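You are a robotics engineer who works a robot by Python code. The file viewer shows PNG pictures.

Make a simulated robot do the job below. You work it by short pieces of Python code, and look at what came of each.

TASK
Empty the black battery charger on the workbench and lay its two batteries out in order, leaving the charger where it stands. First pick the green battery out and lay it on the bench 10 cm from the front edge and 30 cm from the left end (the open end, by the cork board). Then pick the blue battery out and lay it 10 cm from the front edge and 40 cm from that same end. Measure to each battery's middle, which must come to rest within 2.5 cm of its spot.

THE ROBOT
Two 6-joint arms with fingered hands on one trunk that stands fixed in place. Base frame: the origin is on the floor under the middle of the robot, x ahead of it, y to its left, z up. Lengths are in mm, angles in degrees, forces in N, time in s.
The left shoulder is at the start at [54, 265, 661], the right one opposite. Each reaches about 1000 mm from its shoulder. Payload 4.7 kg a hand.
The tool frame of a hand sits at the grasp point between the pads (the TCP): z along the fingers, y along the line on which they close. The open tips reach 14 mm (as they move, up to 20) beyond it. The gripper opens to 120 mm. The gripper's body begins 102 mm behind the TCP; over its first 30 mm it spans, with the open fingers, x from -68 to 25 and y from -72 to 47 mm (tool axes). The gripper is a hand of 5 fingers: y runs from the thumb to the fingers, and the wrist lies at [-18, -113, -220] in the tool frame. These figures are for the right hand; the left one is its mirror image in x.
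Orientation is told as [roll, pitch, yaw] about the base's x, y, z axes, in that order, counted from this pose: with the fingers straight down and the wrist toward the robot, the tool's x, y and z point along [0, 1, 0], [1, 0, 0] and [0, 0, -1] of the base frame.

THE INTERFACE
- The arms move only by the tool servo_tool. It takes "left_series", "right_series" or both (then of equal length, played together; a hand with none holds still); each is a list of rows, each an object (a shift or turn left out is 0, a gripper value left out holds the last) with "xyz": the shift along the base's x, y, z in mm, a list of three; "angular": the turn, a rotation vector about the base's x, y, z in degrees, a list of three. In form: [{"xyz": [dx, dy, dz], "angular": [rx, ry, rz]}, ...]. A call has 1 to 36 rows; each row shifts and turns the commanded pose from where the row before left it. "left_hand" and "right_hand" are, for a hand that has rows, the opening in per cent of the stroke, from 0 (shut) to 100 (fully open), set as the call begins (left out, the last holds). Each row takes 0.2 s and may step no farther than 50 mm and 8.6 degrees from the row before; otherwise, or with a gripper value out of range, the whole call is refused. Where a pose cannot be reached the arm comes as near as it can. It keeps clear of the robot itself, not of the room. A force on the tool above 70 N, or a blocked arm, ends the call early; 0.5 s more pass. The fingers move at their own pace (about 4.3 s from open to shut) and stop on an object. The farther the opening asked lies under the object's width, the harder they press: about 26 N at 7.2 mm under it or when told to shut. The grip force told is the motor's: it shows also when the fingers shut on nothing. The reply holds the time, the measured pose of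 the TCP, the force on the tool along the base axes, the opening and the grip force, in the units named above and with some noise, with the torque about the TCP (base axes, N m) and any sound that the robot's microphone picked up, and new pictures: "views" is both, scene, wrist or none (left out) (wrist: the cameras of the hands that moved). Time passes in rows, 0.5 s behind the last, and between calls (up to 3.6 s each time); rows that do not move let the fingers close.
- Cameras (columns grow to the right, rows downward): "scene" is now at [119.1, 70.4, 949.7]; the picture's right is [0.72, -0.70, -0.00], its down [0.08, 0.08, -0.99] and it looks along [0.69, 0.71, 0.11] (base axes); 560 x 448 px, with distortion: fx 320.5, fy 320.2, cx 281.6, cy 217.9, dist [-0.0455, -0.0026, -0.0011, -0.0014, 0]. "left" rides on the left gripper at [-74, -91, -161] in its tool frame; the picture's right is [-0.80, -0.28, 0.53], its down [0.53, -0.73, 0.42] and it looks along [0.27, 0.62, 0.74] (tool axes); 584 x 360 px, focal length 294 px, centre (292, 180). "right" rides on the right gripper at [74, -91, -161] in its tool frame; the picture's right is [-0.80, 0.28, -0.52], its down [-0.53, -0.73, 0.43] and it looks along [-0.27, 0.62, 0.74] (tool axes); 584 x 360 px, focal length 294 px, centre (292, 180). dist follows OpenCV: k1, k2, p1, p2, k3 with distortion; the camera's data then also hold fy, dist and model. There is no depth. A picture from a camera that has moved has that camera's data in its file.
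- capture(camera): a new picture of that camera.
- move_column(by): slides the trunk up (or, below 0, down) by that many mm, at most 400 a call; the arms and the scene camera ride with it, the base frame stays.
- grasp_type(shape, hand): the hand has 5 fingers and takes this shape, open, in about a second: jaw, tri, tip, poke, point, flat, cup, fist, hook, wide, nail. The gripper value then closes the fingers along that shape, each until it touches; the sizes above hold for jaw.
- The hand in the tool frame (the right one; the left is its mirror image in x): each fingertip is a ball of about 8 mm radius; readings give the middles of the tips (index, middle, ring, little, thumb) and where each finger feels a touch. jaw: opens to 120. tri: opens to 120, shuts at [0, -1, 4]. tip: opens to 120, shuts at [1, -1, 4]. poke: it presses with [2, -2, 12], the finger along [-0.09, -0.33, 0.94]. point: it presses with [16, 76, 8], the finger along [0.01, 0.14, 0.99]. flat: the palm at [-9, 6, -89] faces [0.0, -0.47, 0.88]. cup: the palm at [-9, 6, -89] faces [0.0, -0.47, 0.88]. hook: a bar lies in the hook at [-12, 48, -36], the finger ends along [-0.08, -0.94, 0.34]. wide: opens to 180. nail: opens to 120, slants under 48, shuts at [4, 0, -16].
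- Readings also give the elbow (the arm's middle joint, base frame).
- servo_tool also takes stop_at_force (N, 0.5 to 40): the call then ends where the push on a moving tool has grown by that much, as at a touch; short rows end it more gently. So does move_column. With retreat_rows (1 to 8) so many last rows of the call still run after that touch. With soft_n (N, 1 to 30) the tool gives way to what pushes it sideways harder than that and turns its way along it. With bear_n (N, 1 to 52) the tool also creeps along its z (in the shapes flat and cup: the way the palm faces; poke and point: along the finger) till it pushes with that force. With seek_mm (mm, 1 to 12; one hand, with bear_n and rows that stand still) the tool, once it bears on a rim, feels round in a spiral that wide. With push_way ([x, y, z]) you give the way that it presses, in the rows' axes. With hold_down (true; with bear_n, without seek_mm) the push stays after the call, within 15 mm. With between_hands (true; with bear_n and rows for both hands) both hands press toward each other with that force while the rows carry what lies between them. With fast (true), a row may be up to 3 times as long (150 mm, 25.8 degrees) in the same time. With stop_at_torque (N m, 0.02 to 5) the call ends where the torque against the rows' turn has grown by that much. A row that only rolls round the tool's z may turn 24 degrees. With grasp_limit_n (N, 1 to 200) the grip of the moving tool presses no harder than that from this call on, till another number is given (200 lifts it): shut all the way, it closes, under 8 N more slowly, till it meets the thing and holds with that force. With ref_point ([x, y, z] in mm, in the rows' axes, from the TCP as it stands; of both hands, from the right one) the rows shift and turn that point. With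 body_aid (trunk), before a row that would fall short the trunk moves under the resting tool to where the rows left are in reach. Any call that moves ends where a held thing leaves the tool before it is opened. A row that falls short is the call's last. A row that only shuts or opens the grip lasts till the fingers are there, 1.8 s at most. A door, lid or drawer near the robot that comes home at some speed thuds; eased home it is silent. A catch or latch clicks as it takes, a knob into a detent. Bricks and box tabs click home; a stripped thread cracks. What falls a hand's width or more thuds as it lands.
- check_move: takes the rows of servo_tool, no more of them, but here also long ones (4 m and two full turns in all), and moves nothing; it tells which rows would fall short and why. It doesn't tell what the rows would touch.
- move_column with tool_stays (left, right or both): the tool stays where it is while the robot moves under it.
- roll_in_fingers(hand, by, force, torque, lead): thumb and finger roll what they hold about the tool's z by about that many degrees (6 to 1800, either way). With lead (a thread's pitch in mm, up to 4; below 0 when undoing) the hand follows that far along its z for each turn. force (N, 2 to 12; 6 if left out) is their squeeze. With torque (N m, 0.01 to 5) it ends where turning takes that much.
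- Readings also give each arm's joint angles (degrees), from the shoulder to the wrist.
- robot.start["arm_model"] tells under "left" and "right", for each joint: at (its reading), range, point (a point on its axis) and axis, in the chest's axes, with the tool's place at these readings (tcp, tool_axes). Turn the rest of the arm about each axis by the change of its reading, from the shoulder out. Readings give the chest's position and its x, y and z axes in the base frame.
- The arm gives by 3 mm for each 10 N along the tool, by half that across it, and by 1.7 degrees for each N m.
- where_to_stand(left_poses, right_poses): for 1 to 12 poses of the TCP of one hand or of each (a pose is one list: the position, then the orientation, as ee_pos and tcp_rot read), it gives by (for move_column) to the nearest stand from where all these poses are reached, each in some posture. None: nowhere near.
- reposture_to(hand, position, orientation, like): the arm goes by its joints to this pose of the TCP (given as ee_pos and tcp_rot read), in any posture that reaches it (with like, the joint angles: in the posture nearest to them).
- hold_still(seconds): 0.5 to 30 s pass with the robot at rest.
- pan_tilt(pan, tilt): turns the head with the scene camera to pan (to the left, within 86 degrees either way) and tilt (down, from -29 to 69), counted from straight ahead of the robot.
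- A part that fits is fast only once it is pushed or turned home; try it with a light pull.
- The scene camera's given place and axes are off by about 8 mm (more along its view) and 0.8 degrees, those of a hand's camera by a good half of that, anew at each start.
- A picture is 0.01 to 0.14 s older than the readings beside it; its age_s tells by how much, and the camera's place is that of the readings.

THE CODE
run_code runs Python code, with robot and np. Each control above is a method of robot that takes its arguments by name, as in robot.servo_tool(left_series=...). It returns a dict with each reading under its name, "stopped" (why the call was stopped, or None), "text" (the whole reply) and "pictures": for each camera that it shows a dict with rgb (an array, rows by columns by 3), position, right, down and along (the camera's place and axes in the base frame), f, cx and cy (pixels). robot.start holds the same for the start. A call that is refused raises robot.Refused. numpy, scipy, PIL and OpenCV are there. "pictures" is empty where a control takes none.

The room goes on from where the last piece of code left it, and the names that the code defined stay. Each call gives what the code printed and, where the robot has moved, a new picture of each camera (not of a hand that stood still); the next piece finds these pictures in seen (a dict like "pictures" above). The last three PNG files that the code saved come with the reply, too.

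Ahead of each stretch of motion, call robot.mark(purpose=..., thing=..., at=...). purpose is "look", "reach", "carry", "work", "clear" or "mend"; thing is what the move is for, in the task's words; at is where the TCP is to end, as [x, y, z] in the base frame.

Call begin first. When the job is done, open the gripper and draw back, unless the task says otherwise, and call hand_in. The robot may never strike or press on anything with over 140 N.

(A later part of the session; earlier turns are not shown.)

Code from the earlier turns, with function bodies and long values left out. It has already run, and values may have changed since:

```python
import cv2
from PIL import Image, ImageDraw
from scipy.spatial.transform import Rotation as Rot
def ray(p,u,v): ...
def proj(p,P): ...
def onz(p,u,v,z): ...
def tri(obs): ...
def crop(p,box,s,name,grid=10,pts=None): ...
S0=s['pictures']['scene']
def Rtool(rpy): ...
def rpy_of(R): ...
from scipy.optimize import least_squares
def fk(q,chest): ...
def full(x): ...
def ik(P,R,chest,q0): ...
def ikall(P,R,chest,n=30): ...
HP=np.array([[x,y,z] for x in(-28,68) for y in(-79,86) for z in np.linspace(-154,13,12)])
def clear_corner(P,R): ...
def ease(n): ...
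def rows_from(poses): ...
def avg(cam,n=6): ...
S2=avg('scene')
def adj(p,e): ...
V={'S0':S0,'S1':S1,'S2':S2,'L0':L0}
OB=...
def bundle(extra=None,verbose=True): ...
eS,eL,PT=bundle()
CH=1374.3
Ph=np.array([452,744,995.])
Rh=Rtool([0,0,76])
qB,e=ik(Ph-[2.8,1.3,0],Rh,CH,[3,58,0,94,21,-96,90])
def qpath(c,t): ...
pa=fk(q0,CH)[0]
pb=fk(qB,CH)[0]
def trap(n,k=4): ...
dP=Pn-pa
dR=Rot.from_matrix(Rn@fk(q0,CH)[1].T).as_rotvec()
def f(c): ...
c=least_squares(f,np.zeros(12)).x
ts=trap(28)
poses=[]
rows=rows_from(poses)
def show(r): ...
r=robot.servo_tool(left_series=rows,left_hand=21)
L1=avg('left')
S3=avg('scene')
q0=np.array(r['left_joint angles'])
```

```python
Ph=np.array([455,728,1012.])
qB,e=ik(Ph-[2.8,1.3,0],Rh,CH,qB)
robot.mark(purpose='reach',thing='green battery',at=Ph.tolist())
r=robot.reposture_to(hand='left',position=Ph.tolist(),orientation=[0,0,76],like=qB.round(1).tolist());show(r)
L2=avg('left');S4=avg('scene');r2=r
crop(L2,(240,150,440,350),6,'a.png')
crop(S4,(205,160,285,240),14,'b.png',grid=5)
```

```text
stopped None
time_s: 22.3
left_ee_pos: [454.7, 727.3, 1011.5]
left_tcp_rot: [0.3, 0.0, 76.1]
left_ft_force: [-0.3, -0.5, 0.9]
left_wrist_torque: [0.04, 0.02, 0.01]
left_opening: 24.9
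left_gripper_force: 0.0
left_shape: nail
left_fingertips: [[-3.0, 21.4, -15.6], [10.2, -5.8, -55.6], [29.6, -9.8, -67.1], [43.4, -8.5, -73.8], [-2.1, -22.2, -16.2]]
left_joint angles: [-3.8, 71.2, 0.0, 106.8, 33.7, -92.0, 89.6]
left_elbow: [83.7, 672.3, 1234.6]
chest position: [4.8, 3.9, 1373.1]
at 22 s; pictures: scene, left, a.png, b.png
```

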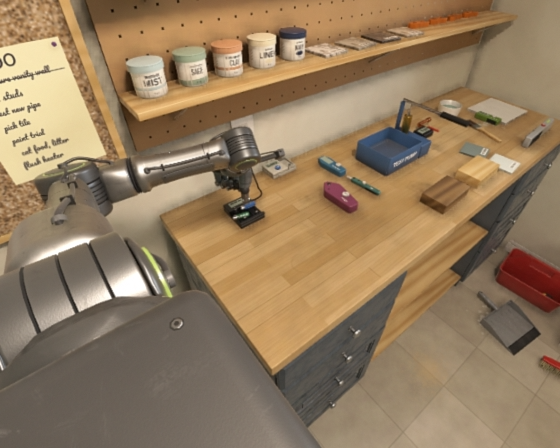

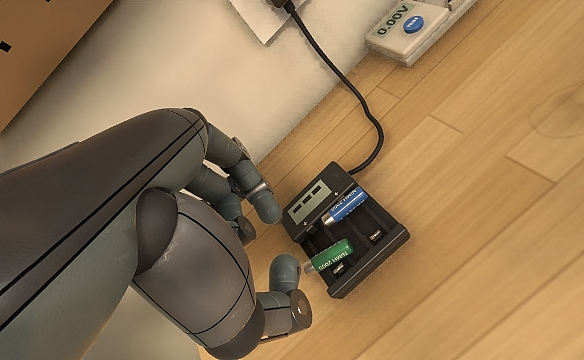

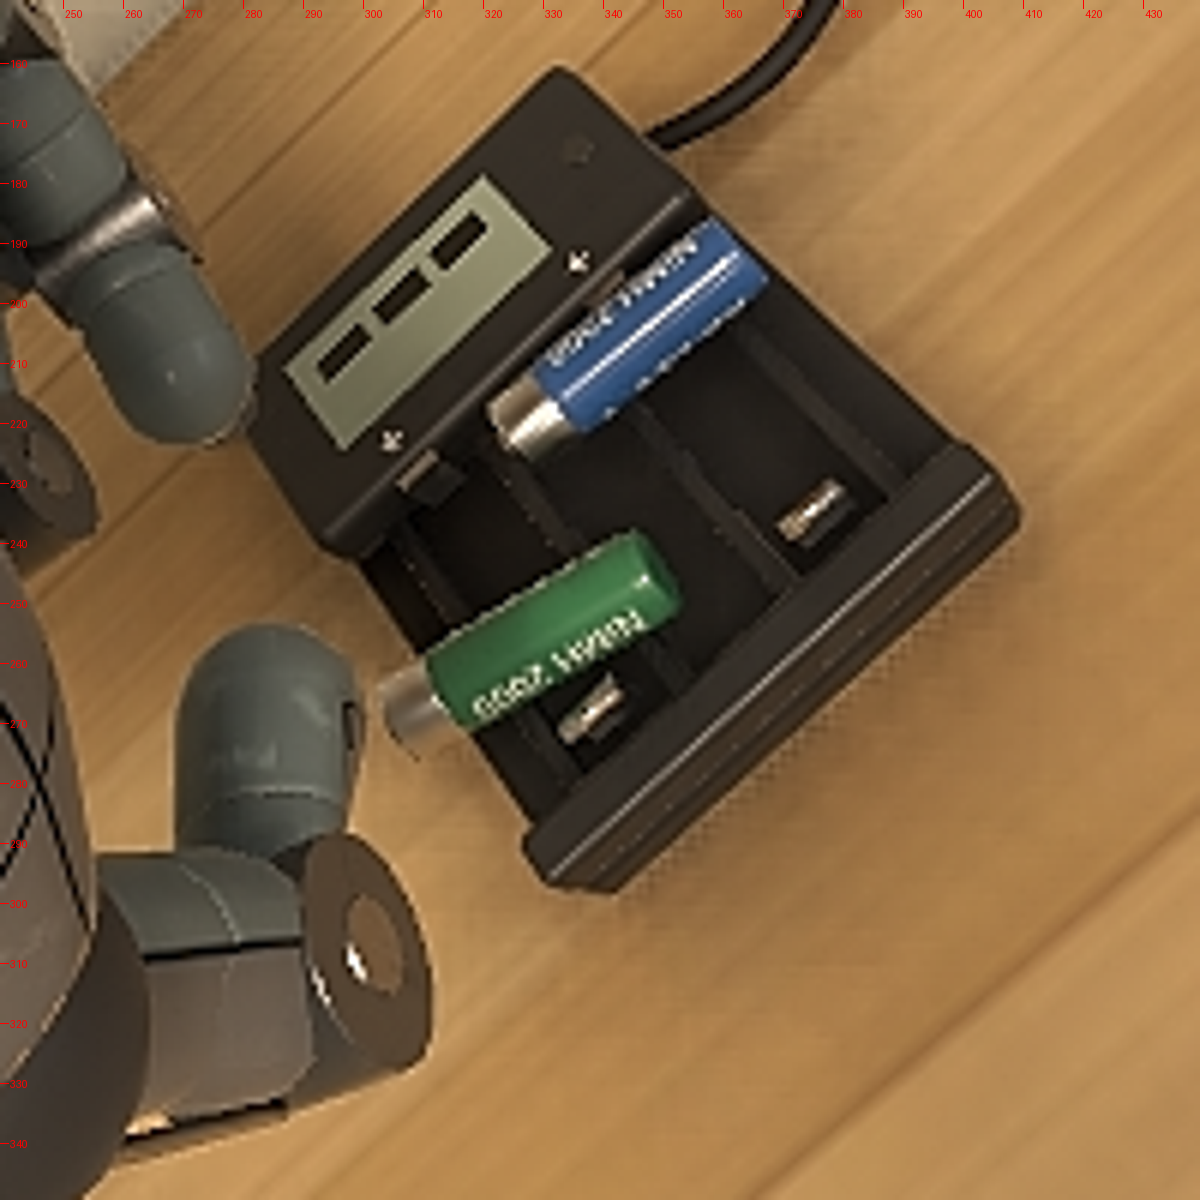

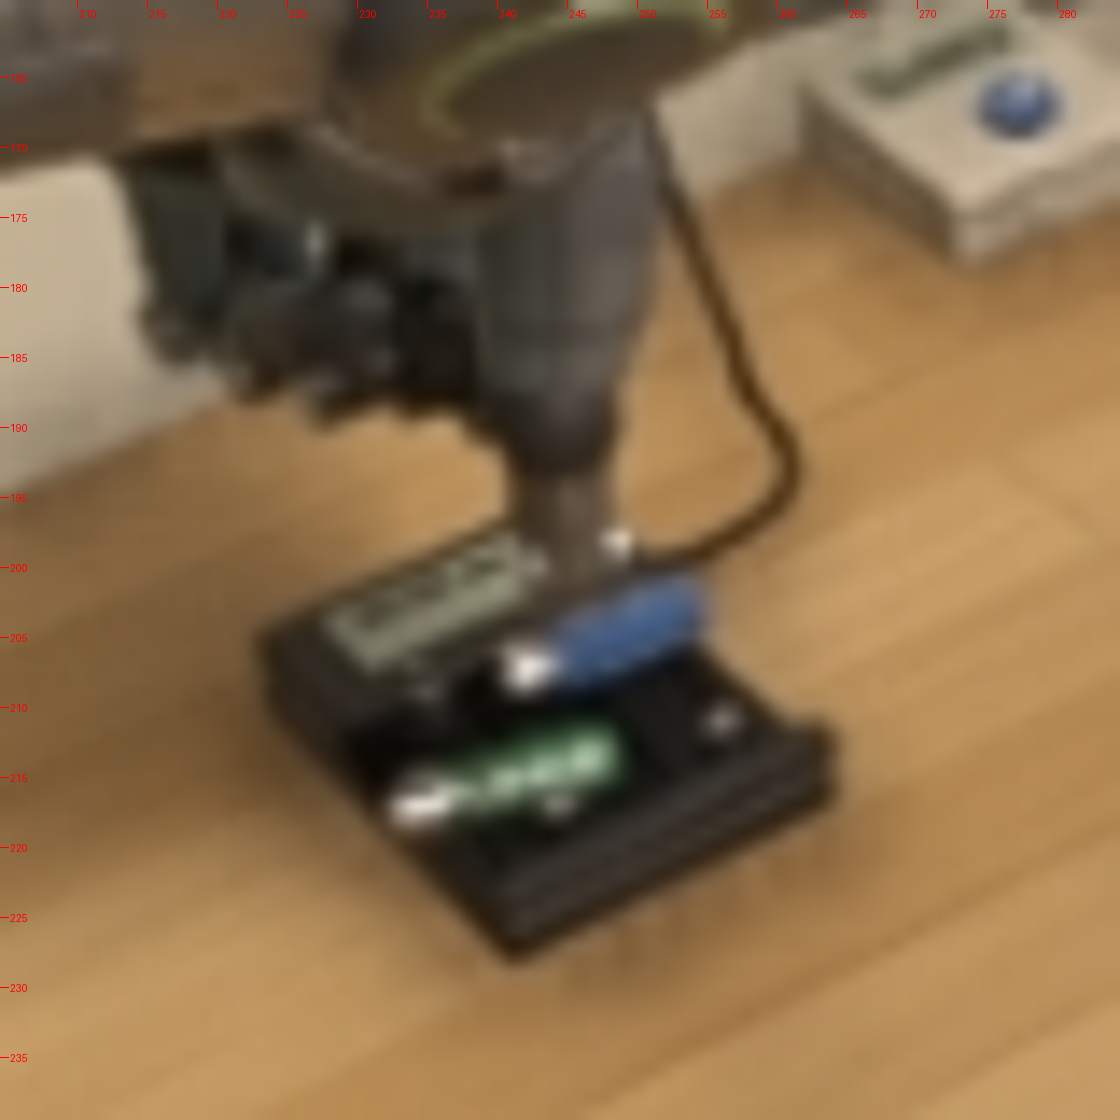

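```python
def gam(p,g=.55):
    return (255*(np.asarray(p['rgb'])/255.)**g).astype(np.uint8)
def tips(r):
    return np.array(r['left_ee_pos'])+np.array(r['left_fingertips'])@Rtool(r['left_tcp_rot']).T
crop(gam(L2),(275,155,415,305),9,'a.png',grid=5)
print(proj(L2,tips(r2)[[0,4]]),proj(adj(L2,eL),tips(r2)[[0,4]]))
crop(gam(L2,.8),(240,185,320,295),12,'b.png',grid=5,pts=proj(L2,tips(r2)[[0,4]]))
```

```text
[[275.05 205.69]
 [291.7  266.  ]] [[266.94 210.23]
 [282.69 270.72]]
at 22 s; pictures: a.png, b.png
```

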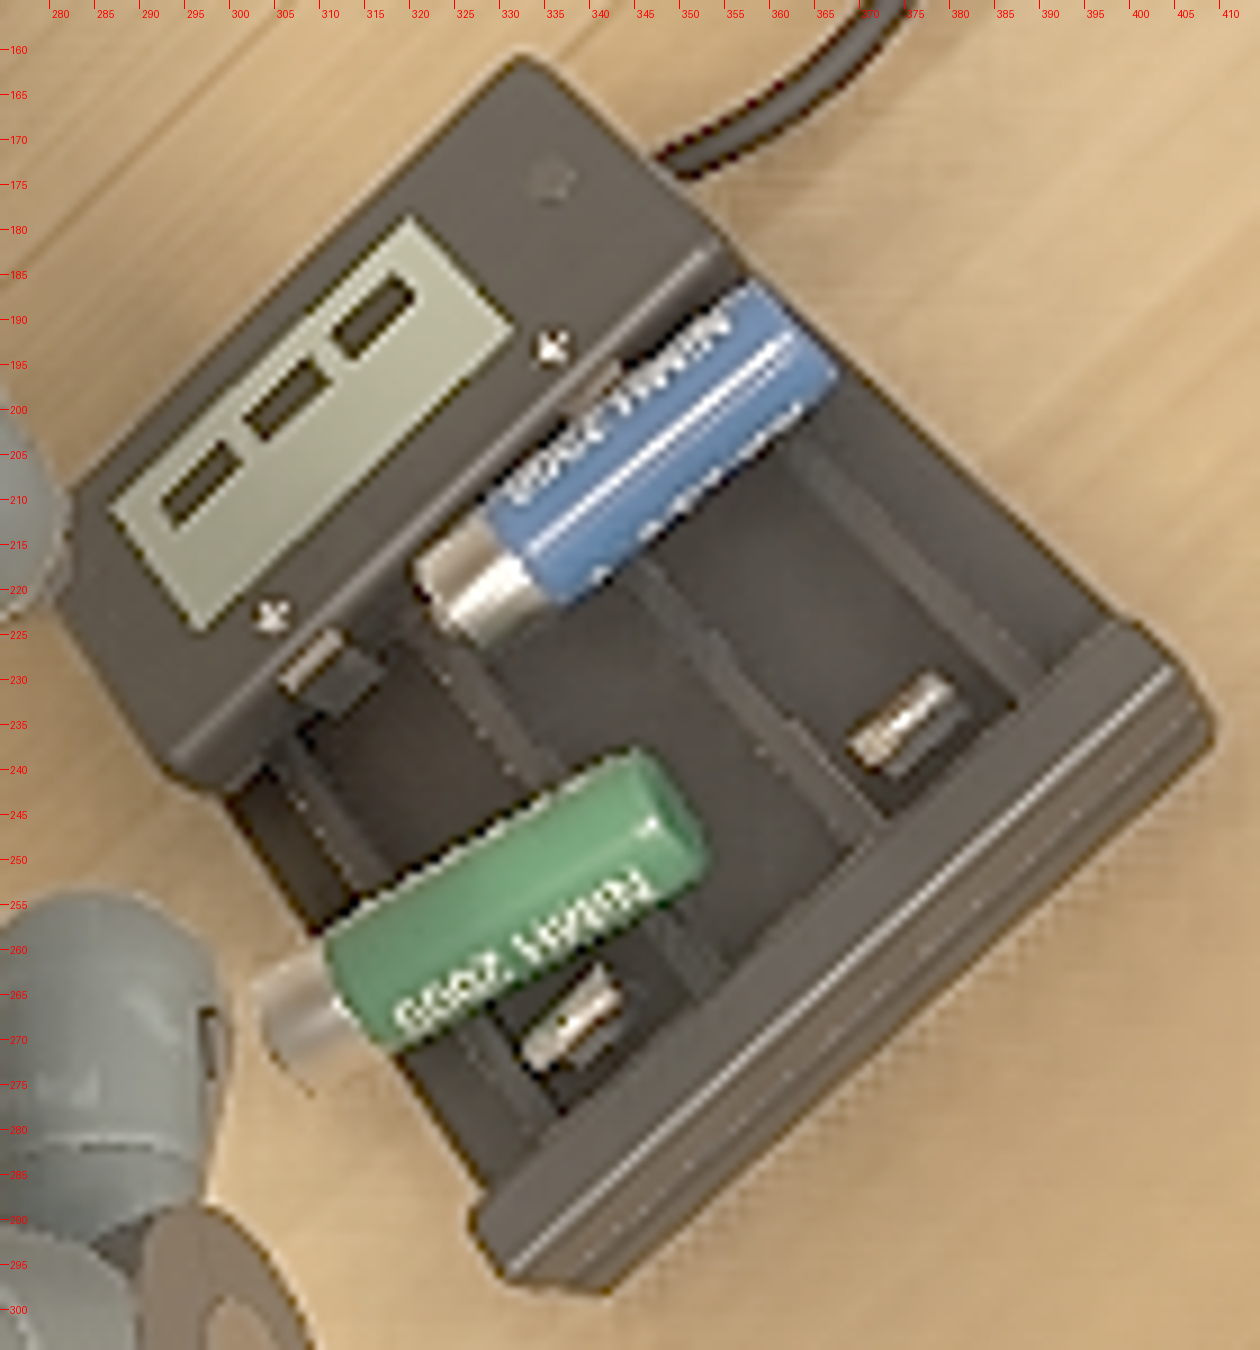

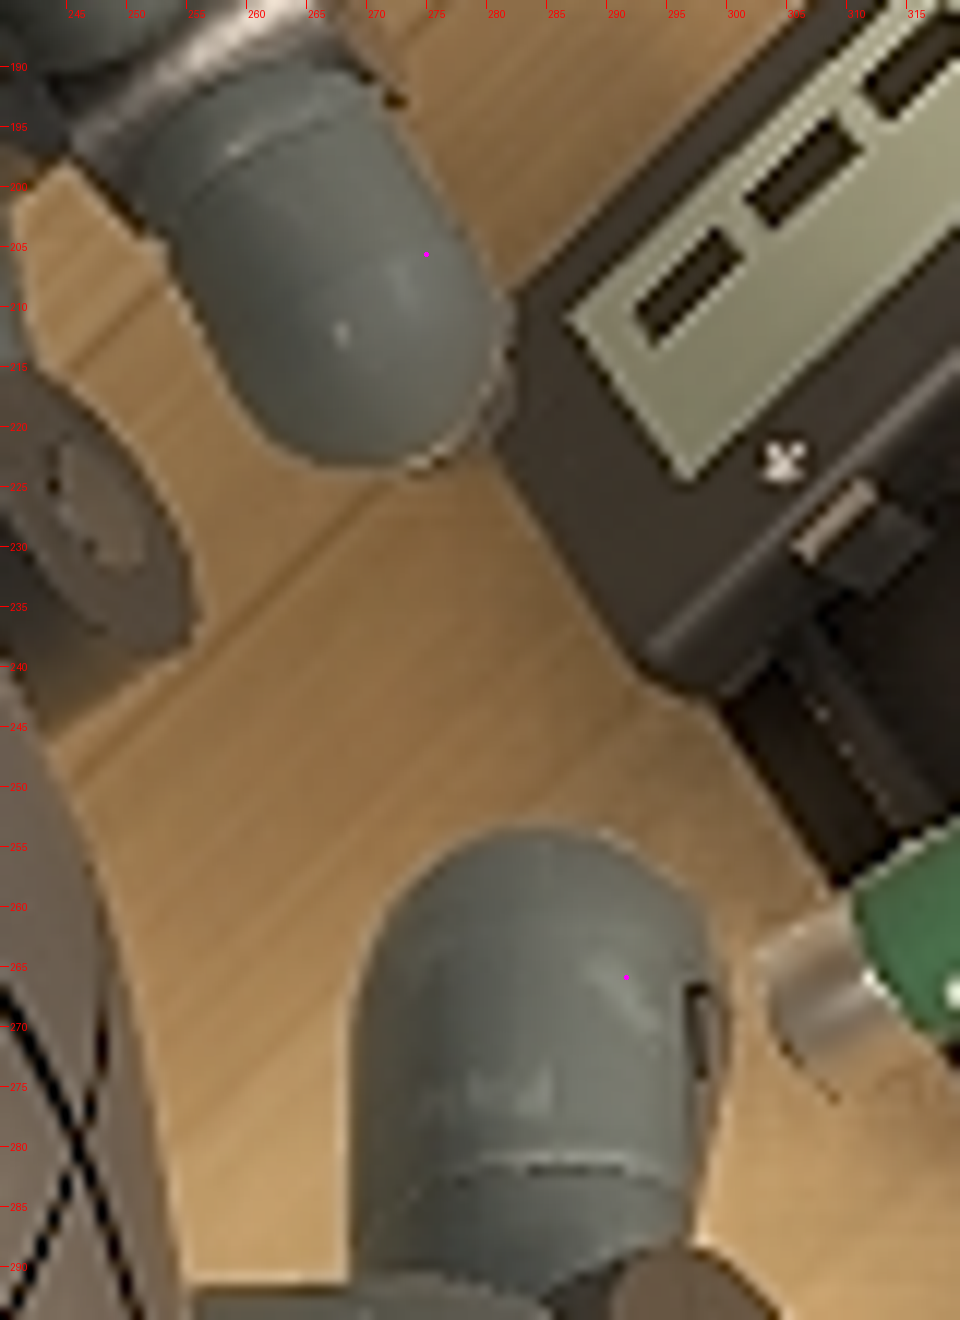

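```python
V.update(L2=L2,S3=S3)
OB['corner']['S3']=(271.5,368.5);del OB['cornerb']['S2'];OB['cornerb']['S3']=(271.7,375.3)
OB['lcdFL']['L2']=(296.6,224.8);OB['lcdFR']['L2']=(331.7,191);OB['lcdBL']['L2']=(286.5,211);OB['lcdBR']['L2']=(320.2,178.3)
OB['green']['L2']=(327.8,257.0);OB['blue']['L2']=(344.3,206.0)
TIP=[('L2',tips(r2)[0],(268.7,211.8)),('L2',tips(r2)[4],(284,269))]
def extra(P,W):
    o=[(proj(W[k],X)[0]-uv)/1.2 for k,X,uv in TIP]
    z=P['lcdFL'][2]
    o.append([(P[n][2]-z)/.3 for n in('lcdFR','lcdBL','lcdBR')]+[(P['green'][2]-P['blue'][2])/.3])
    return np.concatenate(o)
eS,eL,PT=bundle(extra)
def ortho(p,z,x0,x1,y0,y1,s,name,g=.55,circ=()):
    xs=np.arange(x0,x1,1/s);ys=np.arange(y1,y0,-1/s);X,Y=np.meshgrid(xs,ys)
    P=np.stack([X,Y,np.full_like(X,z)],-1)-p['position']
    d=P@p['along'];u=p['cx']+p['f']*(P@p['right'])/d;v=p['cy']+p['f']*(P@p['down'])/d
    im=Image.fromarray(cv2.remap(gam(p,g),u.astype(np.float32),v.astype(np.float32),cv2.INTER_CUBIC));D=ImageDraw.Draw(im,'RGBA')
    for x in range(x0,x1,10): D.line([(x-x0)*s,0,(x-x0)*s,im.height],fill=(255,0,0,70));D.text(((x-x0)*s+2,2),str(x),fill=(255,0,0))
    for y in range(y0,y1,10): D.line([0,(y1-y)*s,im.width,(y1-y)*s],fill=(255,0,0,70));D.text((2,(y1-y)*s-11),str(y),fill=(255,0,0))
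    for x,y,rr in circ: D.ellipse([(x-rr-x0)*s,(y1-y-rr)*s,(x+rr-x0)*s,(y1-y+rr)*s],outline=(255,0,255))
    im.save(name)
A=adj(L2,eL)
ortho(A,PT['green'][2],420,540,700,830,9,'a.png')
```

```text
eS [-0.4  -0.68  0.13 -0.61 -7.12  2.87] eL [ 0.26  0.45  0.32  3.34 -2.84 -5.18] cost 9.941231031926337
corner [260.2 319.4 898.5] {'S0': [0.2, -0.1], 'L0': [0.4, -0.2], 'S1': [-0.1, -0.1], 'S3': [-0.2, 0.0]}
cornerb [260.6 319.9 860.7] {'S0': [-0.0, -0.0], 'L0': [-0.0, 0.2], 'S1': [-0.2, 0.2], 'S3': [0.2, -0.1]}
back [261.9 936.8 898.4] {'S0': [0.2, -0.1], 'S1': [0.1, 0.2], 'S2': [-0.4, -0.1]}
FL [438.3 717.9 900.5] {'S0': [-0.2, 0.3], 'S1': [0.1, 0.0], 'S2': [0.1, -0.1]}
FR [524.7 718.1 899.8] {'S0': [-0.2, 0.1], 'S1': [0.1, 0.0], 'S2': [0.1, -0.1]}
BL [438.  825.4 900. ] {'S0': [-0.0, 0.2], 'S1': [0.0, -0.0], 'S2': [0.0, -0.0]}
green [454.3 743.4 926.6] {'S0': [0.6, -0.1], 'S1': [0.2, 0.0], 'S2': [-0.1, 0.1], 'L2': [-0.9, 0.1]}
blue [498.7 770.  926.7] {'S0': [-0.6, 0.2], 'S1': [0.0, 0.2], 'S2': [0.2, -0.3], 'L2': [0.4, -0.0]}
peg [ 261.7  927.6 1139.5] {'S0': [-0.4, 0.0], 'S1': [0.2, -0.1], 'S2': [0.1, 0.0]}
shelf [ 262.6  782.3 1283.3] {'S0': [-0.6, -0.0], 'S2': [0.7, -0.2]}
lcdFL [449.  791.5 929.3] {'S1': [-0.1, -0.1], 'S2': [0.3, -0.2], 'L2': [-0.2, 0.2]}
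lcdFR [499.6 791.5 929.3] {'S1': [-0.2, 0.1], 'S2': [0.2, -0.1], 'L2': [0.1, -0.0]}
lcdBL [449.1 813.7 929.3] {'S1': [-0.2, -0.2], 'S2': [0.2, 0.2], 'L2': [0.1, -0.0]}
lcdBR [500.2 813.6 929.3] {'S1': [-0.4, 0.0], 'S2': [0.0, 0.4], 'L2': [0.3, -0.3]}
at 22 s; pictures: a.png
```

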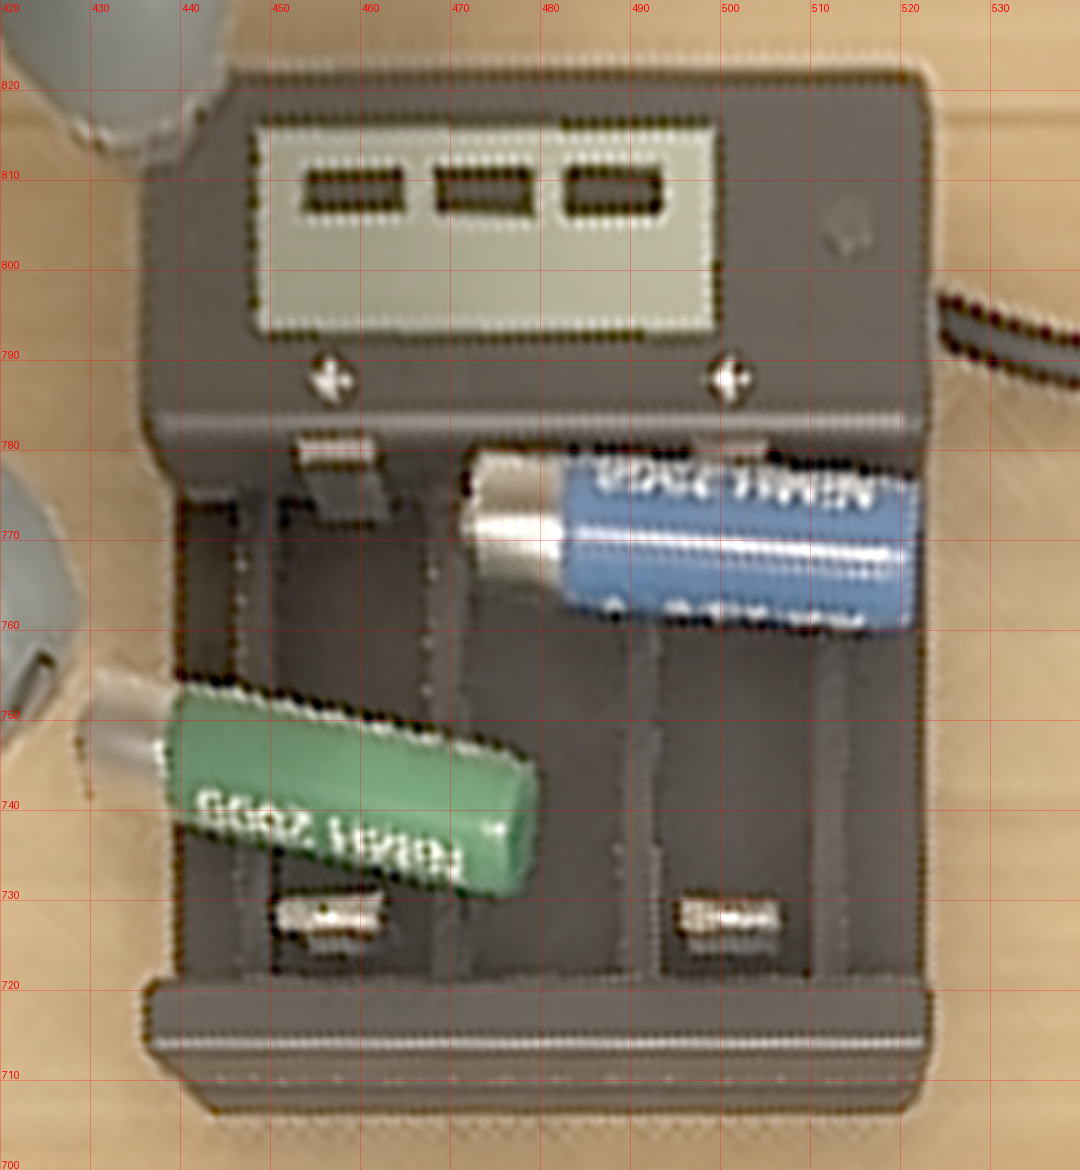

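```python
OB['c1']={'L2':(338,267.5),'S2':(244.3,217),'S1':(232.7,117.5)}
OB['c2']={'L2':(374.8,234.5),'S2':(256,211),'S1':(248,112.3)}
eS,eL,PT=bundle(extra,False)
for n in('c1','c2','green','blue','lcdFL','corner'):print(n,PT[n])
A0=adj(S0,eS)
pts=[proj(A0,[524,719,z])[0] for z in(900,910,920,925)]+[proj(A0,[438,822,z])[0] for z in(900,910,920,930)]+[proj(A0,[453,743,z])[0] for z in(920,926.6,934)]
crop(gam(S0,.7),(152,255,222,285),20,'a.png',grid=5,pts=pts)
A=adj(L2,eL)
for z in(918,921,924):print(z,onz(A,331.5,295.5,z),onz(A,404,229,z),onz(A,328.5,287,z),onz(A,398,223,z))
print(onz(A,342,298,902),onz(A,409,237.5,902))
```

```text
c1 [457.8  726.72 931.18]
c2 [501.   725.78 932.31]
green [454.43 743.24 926.99]
blue [498.72 769.76 927.03]
lcdFL [449.05 791.13 929.78]
corner [260.57 319.43 898.75]
918 [434.93 717.48 918.  ] [522.32 717.85 918.  ] [437.04 725.09 918.  ] [522.52 725.37 918.  ]
921 [435.79 716.32 921.  ] [522.17 716.69 921.  ] [437.88 723.84 921.  ] [522.37 724.12 921.  ]
924 [436.66 715.17 924.  ] [522.02 715.53 924.  ] [438.73 722.6  924.  ] [522.21 722.87 924.  ]
[437.38 715.31 902.  ] [520.68 715.29 902.  ]
at 22 s; pictures: a.png
```

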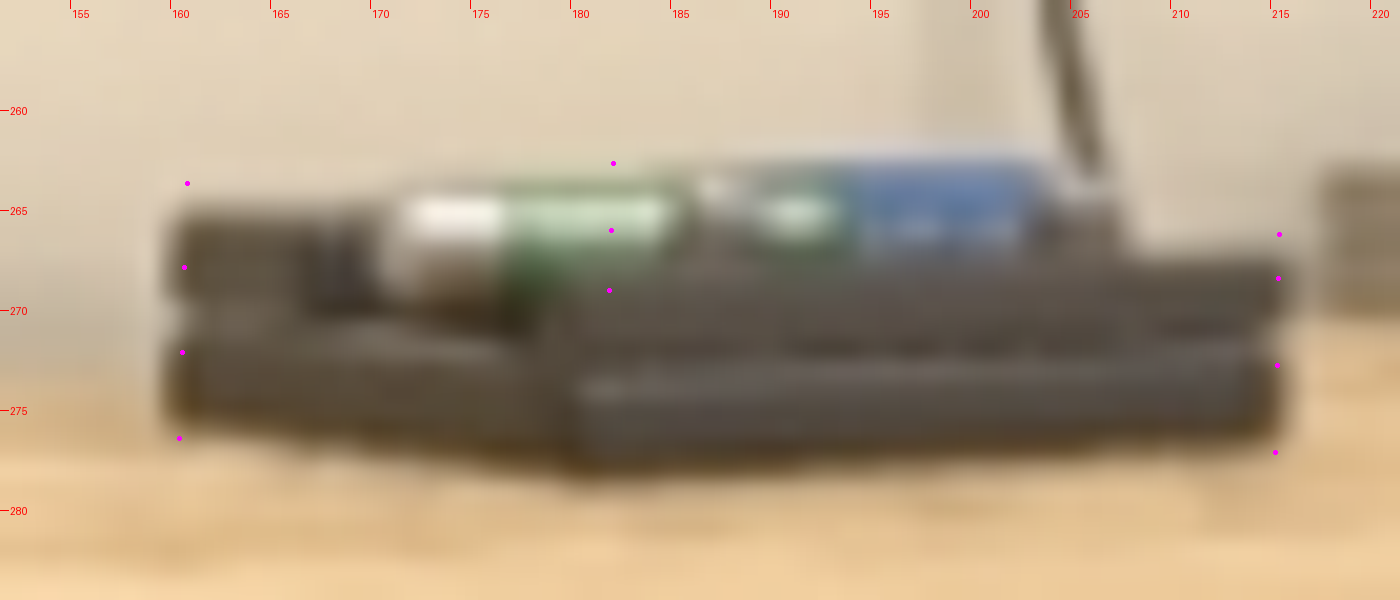

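```python
def cur(r): return np.array(r['left_ee_pos'],float),Rtool(r['left_tcp_rot'])
def line(p0,R0,p1,R1,n,bow=None):
    rv=Rot.from_matrix(R1@R0.T).as_rotvec();ts=np.r_[0,np.cumsum(ease(n))]
    return [(p0+(p1-p0)*t+(0 if bow is None else 4*t*(1-t)*np.array(bow)),Rot.from_rotvec(rv*t).as_matrix()@R0) for t in ts]
MID=np.array([-2.8,-0.3,-16.])
ax=np.array([np.cos(np.radians(-11.7)),np.sin(np.radians(-11.7)),0])
G=np.array([453.3,743,926.])-10*ax
Rgr=Rtool([0,0,78.3])
Pc,Rc=Ph.copy(),Rh.copy()
P1=G+[0,0,21]-Rgr@MID
robot.mark(purpose='reach',thing='green battery',at=(G-Rgr@MID).round().tolist())
r=robot.servo_tool(left_series=rows_from(line(*cur(r),P1,Rgr,7,bow=[-2,3,0])));show(r);print(P1)
L3=avg('left');r3=r
crop(gam(L3),(235,135,415,315),7,'a.png',grid=5)
T=tips(r)
ortho(adj(L3,eL),926,410,540,700,830,9,'b.png',circ=[(*T[0][:2],8),(*T[4][:2],8.5)])
```

```text
stopped None
time_s: 24.1
left_ee_pos: [440.9, 747.2, 931.3]
left_tcp_rot: [-0.3, 0.2, 78.1]
left_ft_force: [-0.5, -0.3, 0.3]
left_wrist_torque: [0.01, 0.04, 0.01]
left_opening: 24.9
left_gripper_force: 0.1
left_shape: nail
left_fingertips: [[-3.0, 21.4, -15.6], [10.2, -5.8, -55.6], [29.6, -9.8, -67.1], [43.4, -8.5, -73.8], [-2.1, -22.2, -16.2]]
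left_joint angles: [-5.7, 62.6, 0.0, 99.5, 25.2, -85.7, 86.8]
left_elbow: [69.3, 644.9, 1178.2]
left joints allow a turn about the tool's z of: [190.0, -40.0]
chest position: [4.7, 3.9, 1373.1]
[440.83 745.89 931.  ]
at 24 s; pictures: scene, left, a.png, b.png
```

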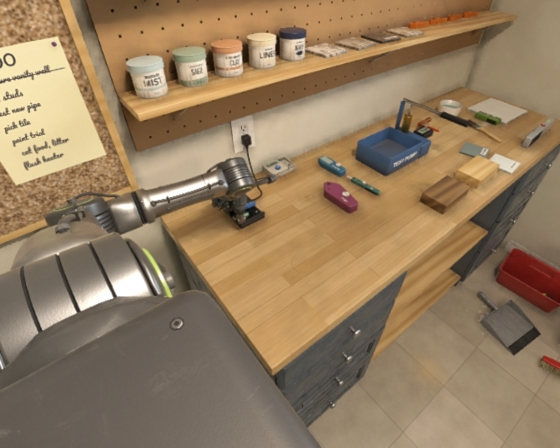

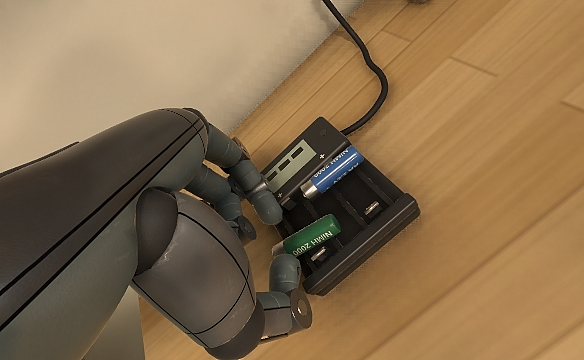

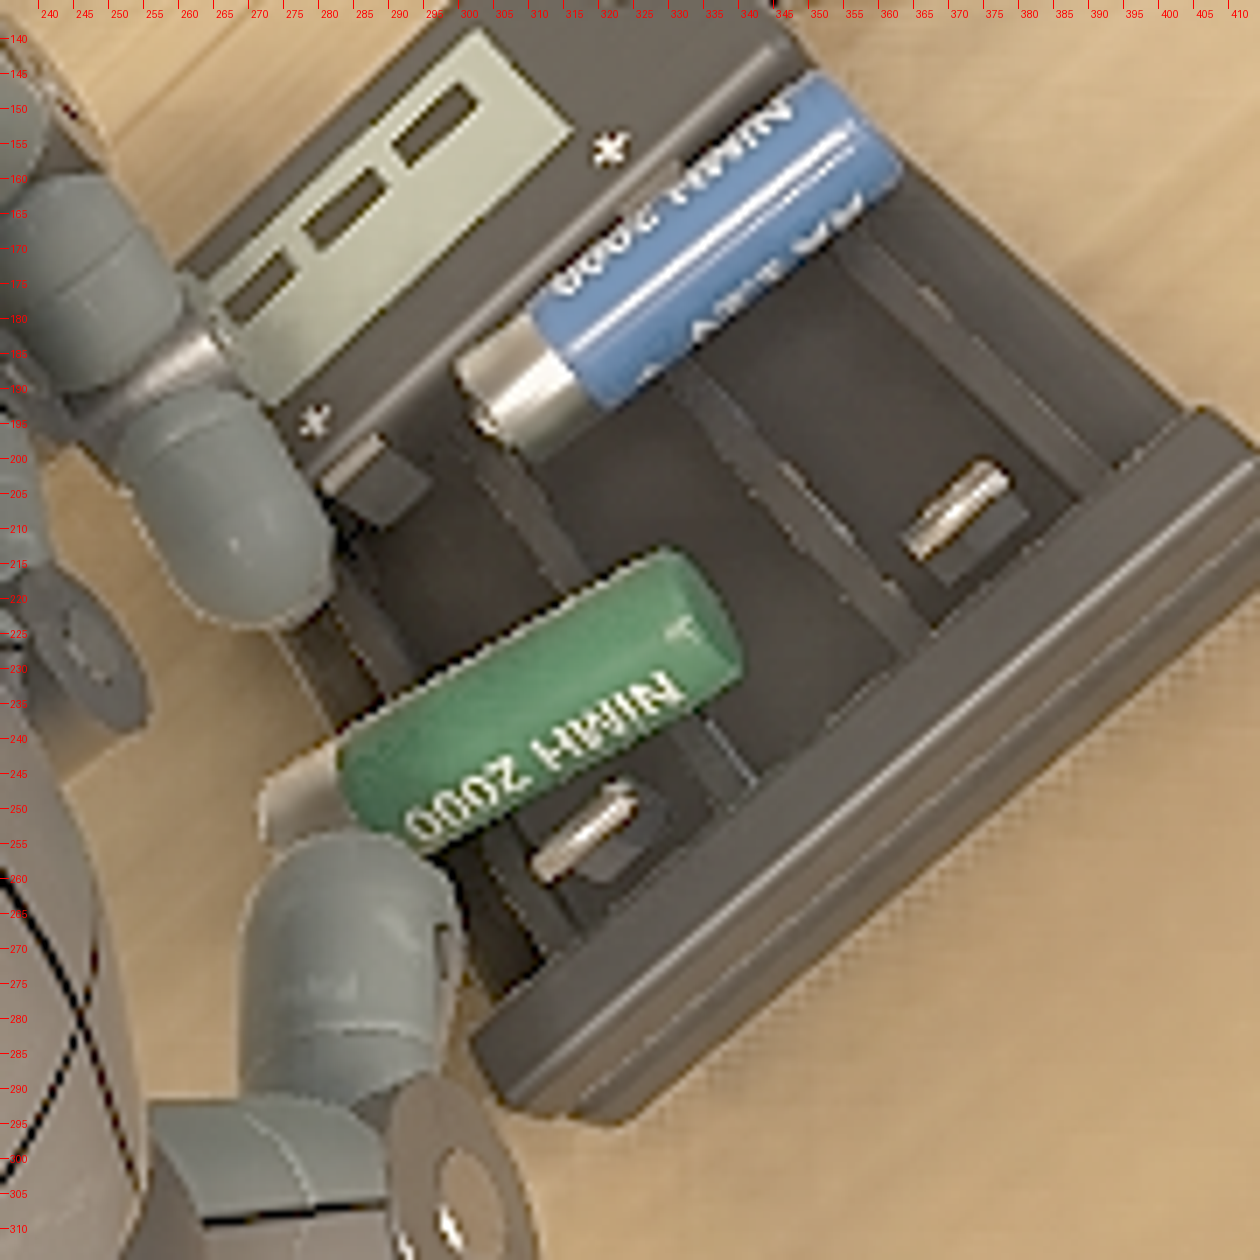

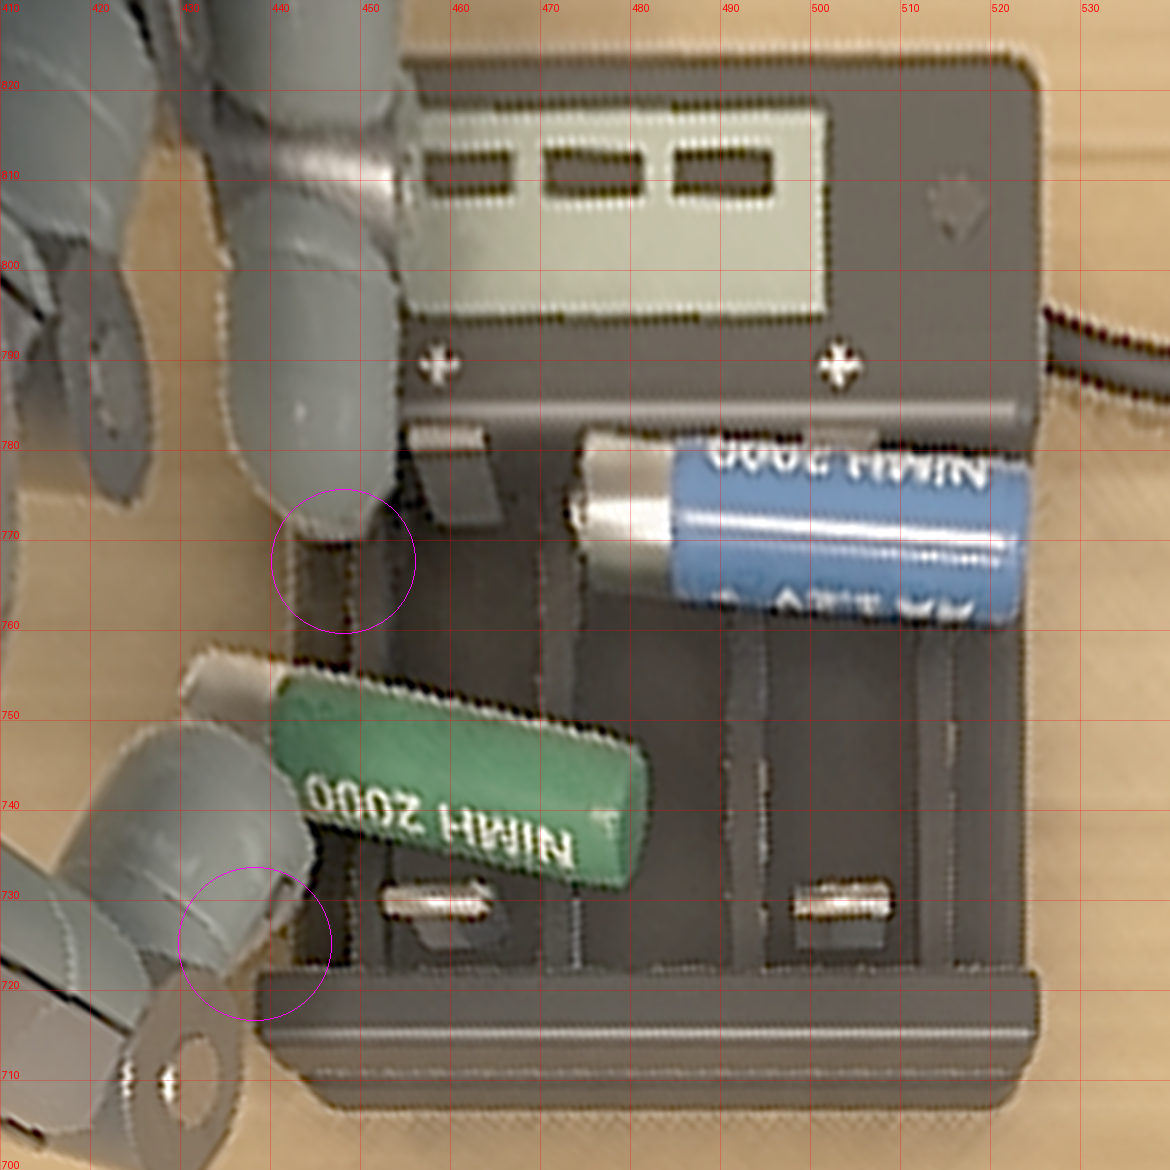

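```python
rows=[{'xyz':[1.5,0,-3]},{'xyz':[1.5,0,-4]},{'xyz':[.3,0,-4]}]+[{'xyz':[0,0,-2]}]*2+[{'xyz':[0,0,-1.2]}]*5
r=robot.servo_tool(left_series=rows,stop_at_force=2);show(r)
L4=avg('left',4);r4=r;T=tips(r);print(T[[0,4]])
crop(gam(L4),(235,135,415,315),7,'a.png',grid=5)
ortho(adj(L4,eL),926,410,540,700,830,9,'b.png',circ=[(*T[0][:2],8),(*T[4][:2],8.5)])
```

```text
stopped stopped in row 8 (left hand): the force on the tool changed by as much as was asked; the commanded pose now lies on the row's line, as far along as the tool got
time_s: 26.2
left_ee_pos: [444.7, 746.1, 917.6]
left_tcp_rot: [-0.3, 0.1, 78.1]
left_ft_force: [0.1, -0.3, 1.0]
left_wrist_torque: [0.03, 0.01, 0.0]
left_opening: 25.2
left_gripper_force: 0.0
left_shape: nail
left_fingertips: [[-3.0, 21.4, -15.6], [10.2, -5.8, -55.6], [29.6, -9.8, -67.1], [43.4, -8.5, -73.8], [-2.7, -21.4, -17.2]]
left_touch: [[-1.3, 36.9, -11.3], -, -, -, -]
left_joint angles: [-5.1, 60.5, 0.0, 97.8, 23.1, -84.9, 85.6]
left_elbow: [72.7, 639.5, 1159.7]
left joints allow a turn about the tool's z of: [200.0, -50.0]
chest position: [4.7, 3.8, 1373.0]
stopped in row 8 (left hand): the force on the tool changed by as much as was asked; the commanded pose now lies on the row's line, as far along as the tool got
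[[451.97 766.46 933.18]
 [442.85 724.65 934.85]]
at 26 s; pictures: scene, left, a.png, b.png
```

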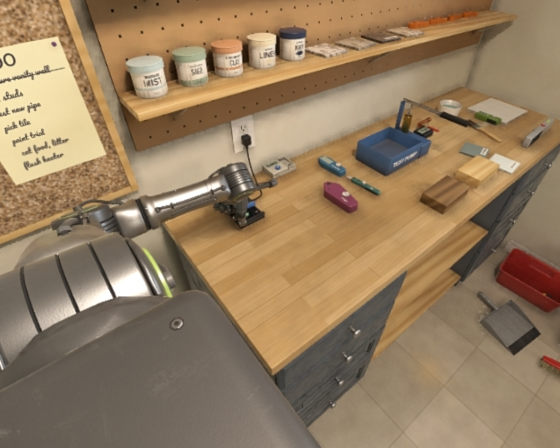

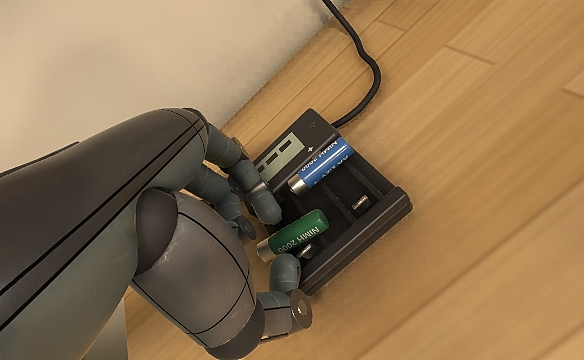

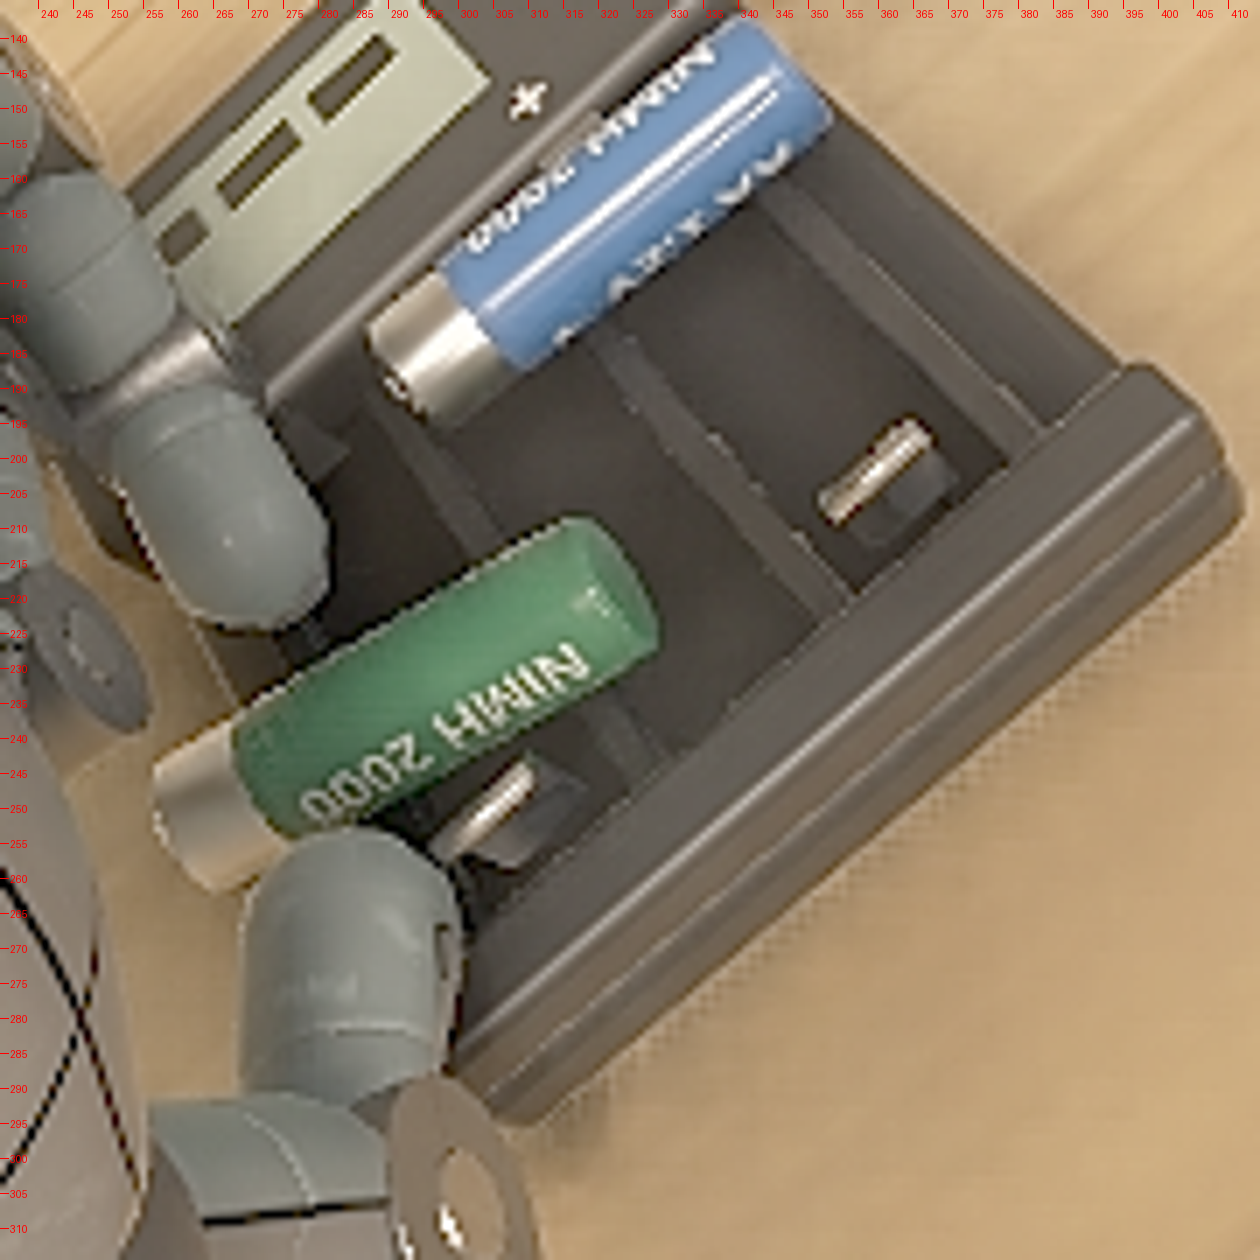

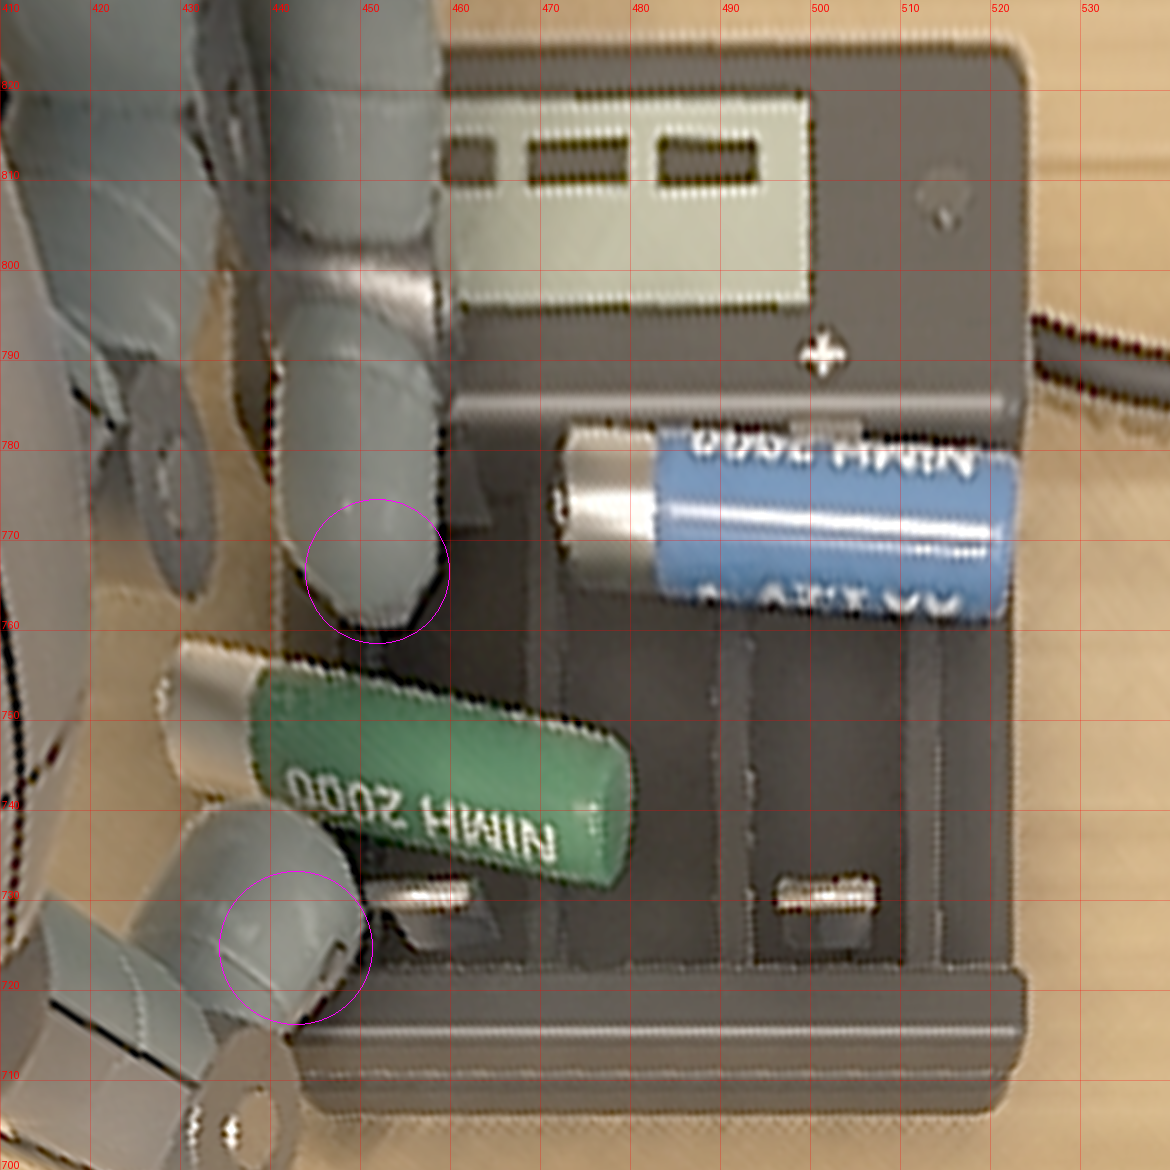

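```python
rows=[{'xyz':[-.6,0,0]},{'xyz':[-.6,0,-.5]}]+[{'xyz':[0,0,-1]}]*6
r=robot.servo_tool(left_series=rows,left_hand=14,stop_at_force=2.5);show(r)
T=tips(r);print(T[[0,4]])
L5=avg('left',3);r5=r
if T[[0,4],2].mean()<932:
    r=robot.servo_tool(left_series=[{'xyz':[0,0,0]}]*2,left_hand=0,grasp_limit_n=6);show(r)
    L6=avg('left',3);r6=r;T=tips(r);print(T[[0,4]])
    crop(gam(L6),(235,165,365,315),8,'b.png',grid=5)
crop(gam(L5),(235,165,365,315),8,'a.png',grid=5)
```

```text
stopped stopped in row 5 (left hand): the force on the tool changed by as much as was asked; the commanded pose now lies on the row's line, as far along as the tool got
time_s: 28.1
left_ee_pos: [442.9, 746.9, 916.5]
left_tcp_rot: [-0.3, 0.0, 78.0]
left_ft_force: [-1.3, -1.0, 1.1]
left_wrist_torque: [0.05, -0.01, -0.03]
left_opening: 15.9
left_gripper_force: 0.0
left_shape: nail
left_fingertips: [[-3.1, 18.6, -14.5], [10.4, -5.0, -57.2], [28.3, -8.3, -65.7], [43.7, -10.2, -73.5], [-2.1, -18.4, -17.0]]
left_touch: [[1.8, 40.3, -20.3], -, -, -, -]
left_joint angles: [-5.4, 60.5, 0.0, 98.1, 23.1, -84.8, 85.8]
left_elbow: [68.6, 639.3, 1162.7]
left joints allow a turn about the tool's z of: [200.0, -50.0]
chest position: [4.6, 3.5, 1373.1]
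stopped in row 5 (left hand): the force on the tool changed by as much as was asked; the commanded pose now lies on the row's line, as far along as the tool got
[[449.73 764.46 931.02]
 [441.04 728.48 933.51]]
at 28 s; pictures: scene, left, a.png
```

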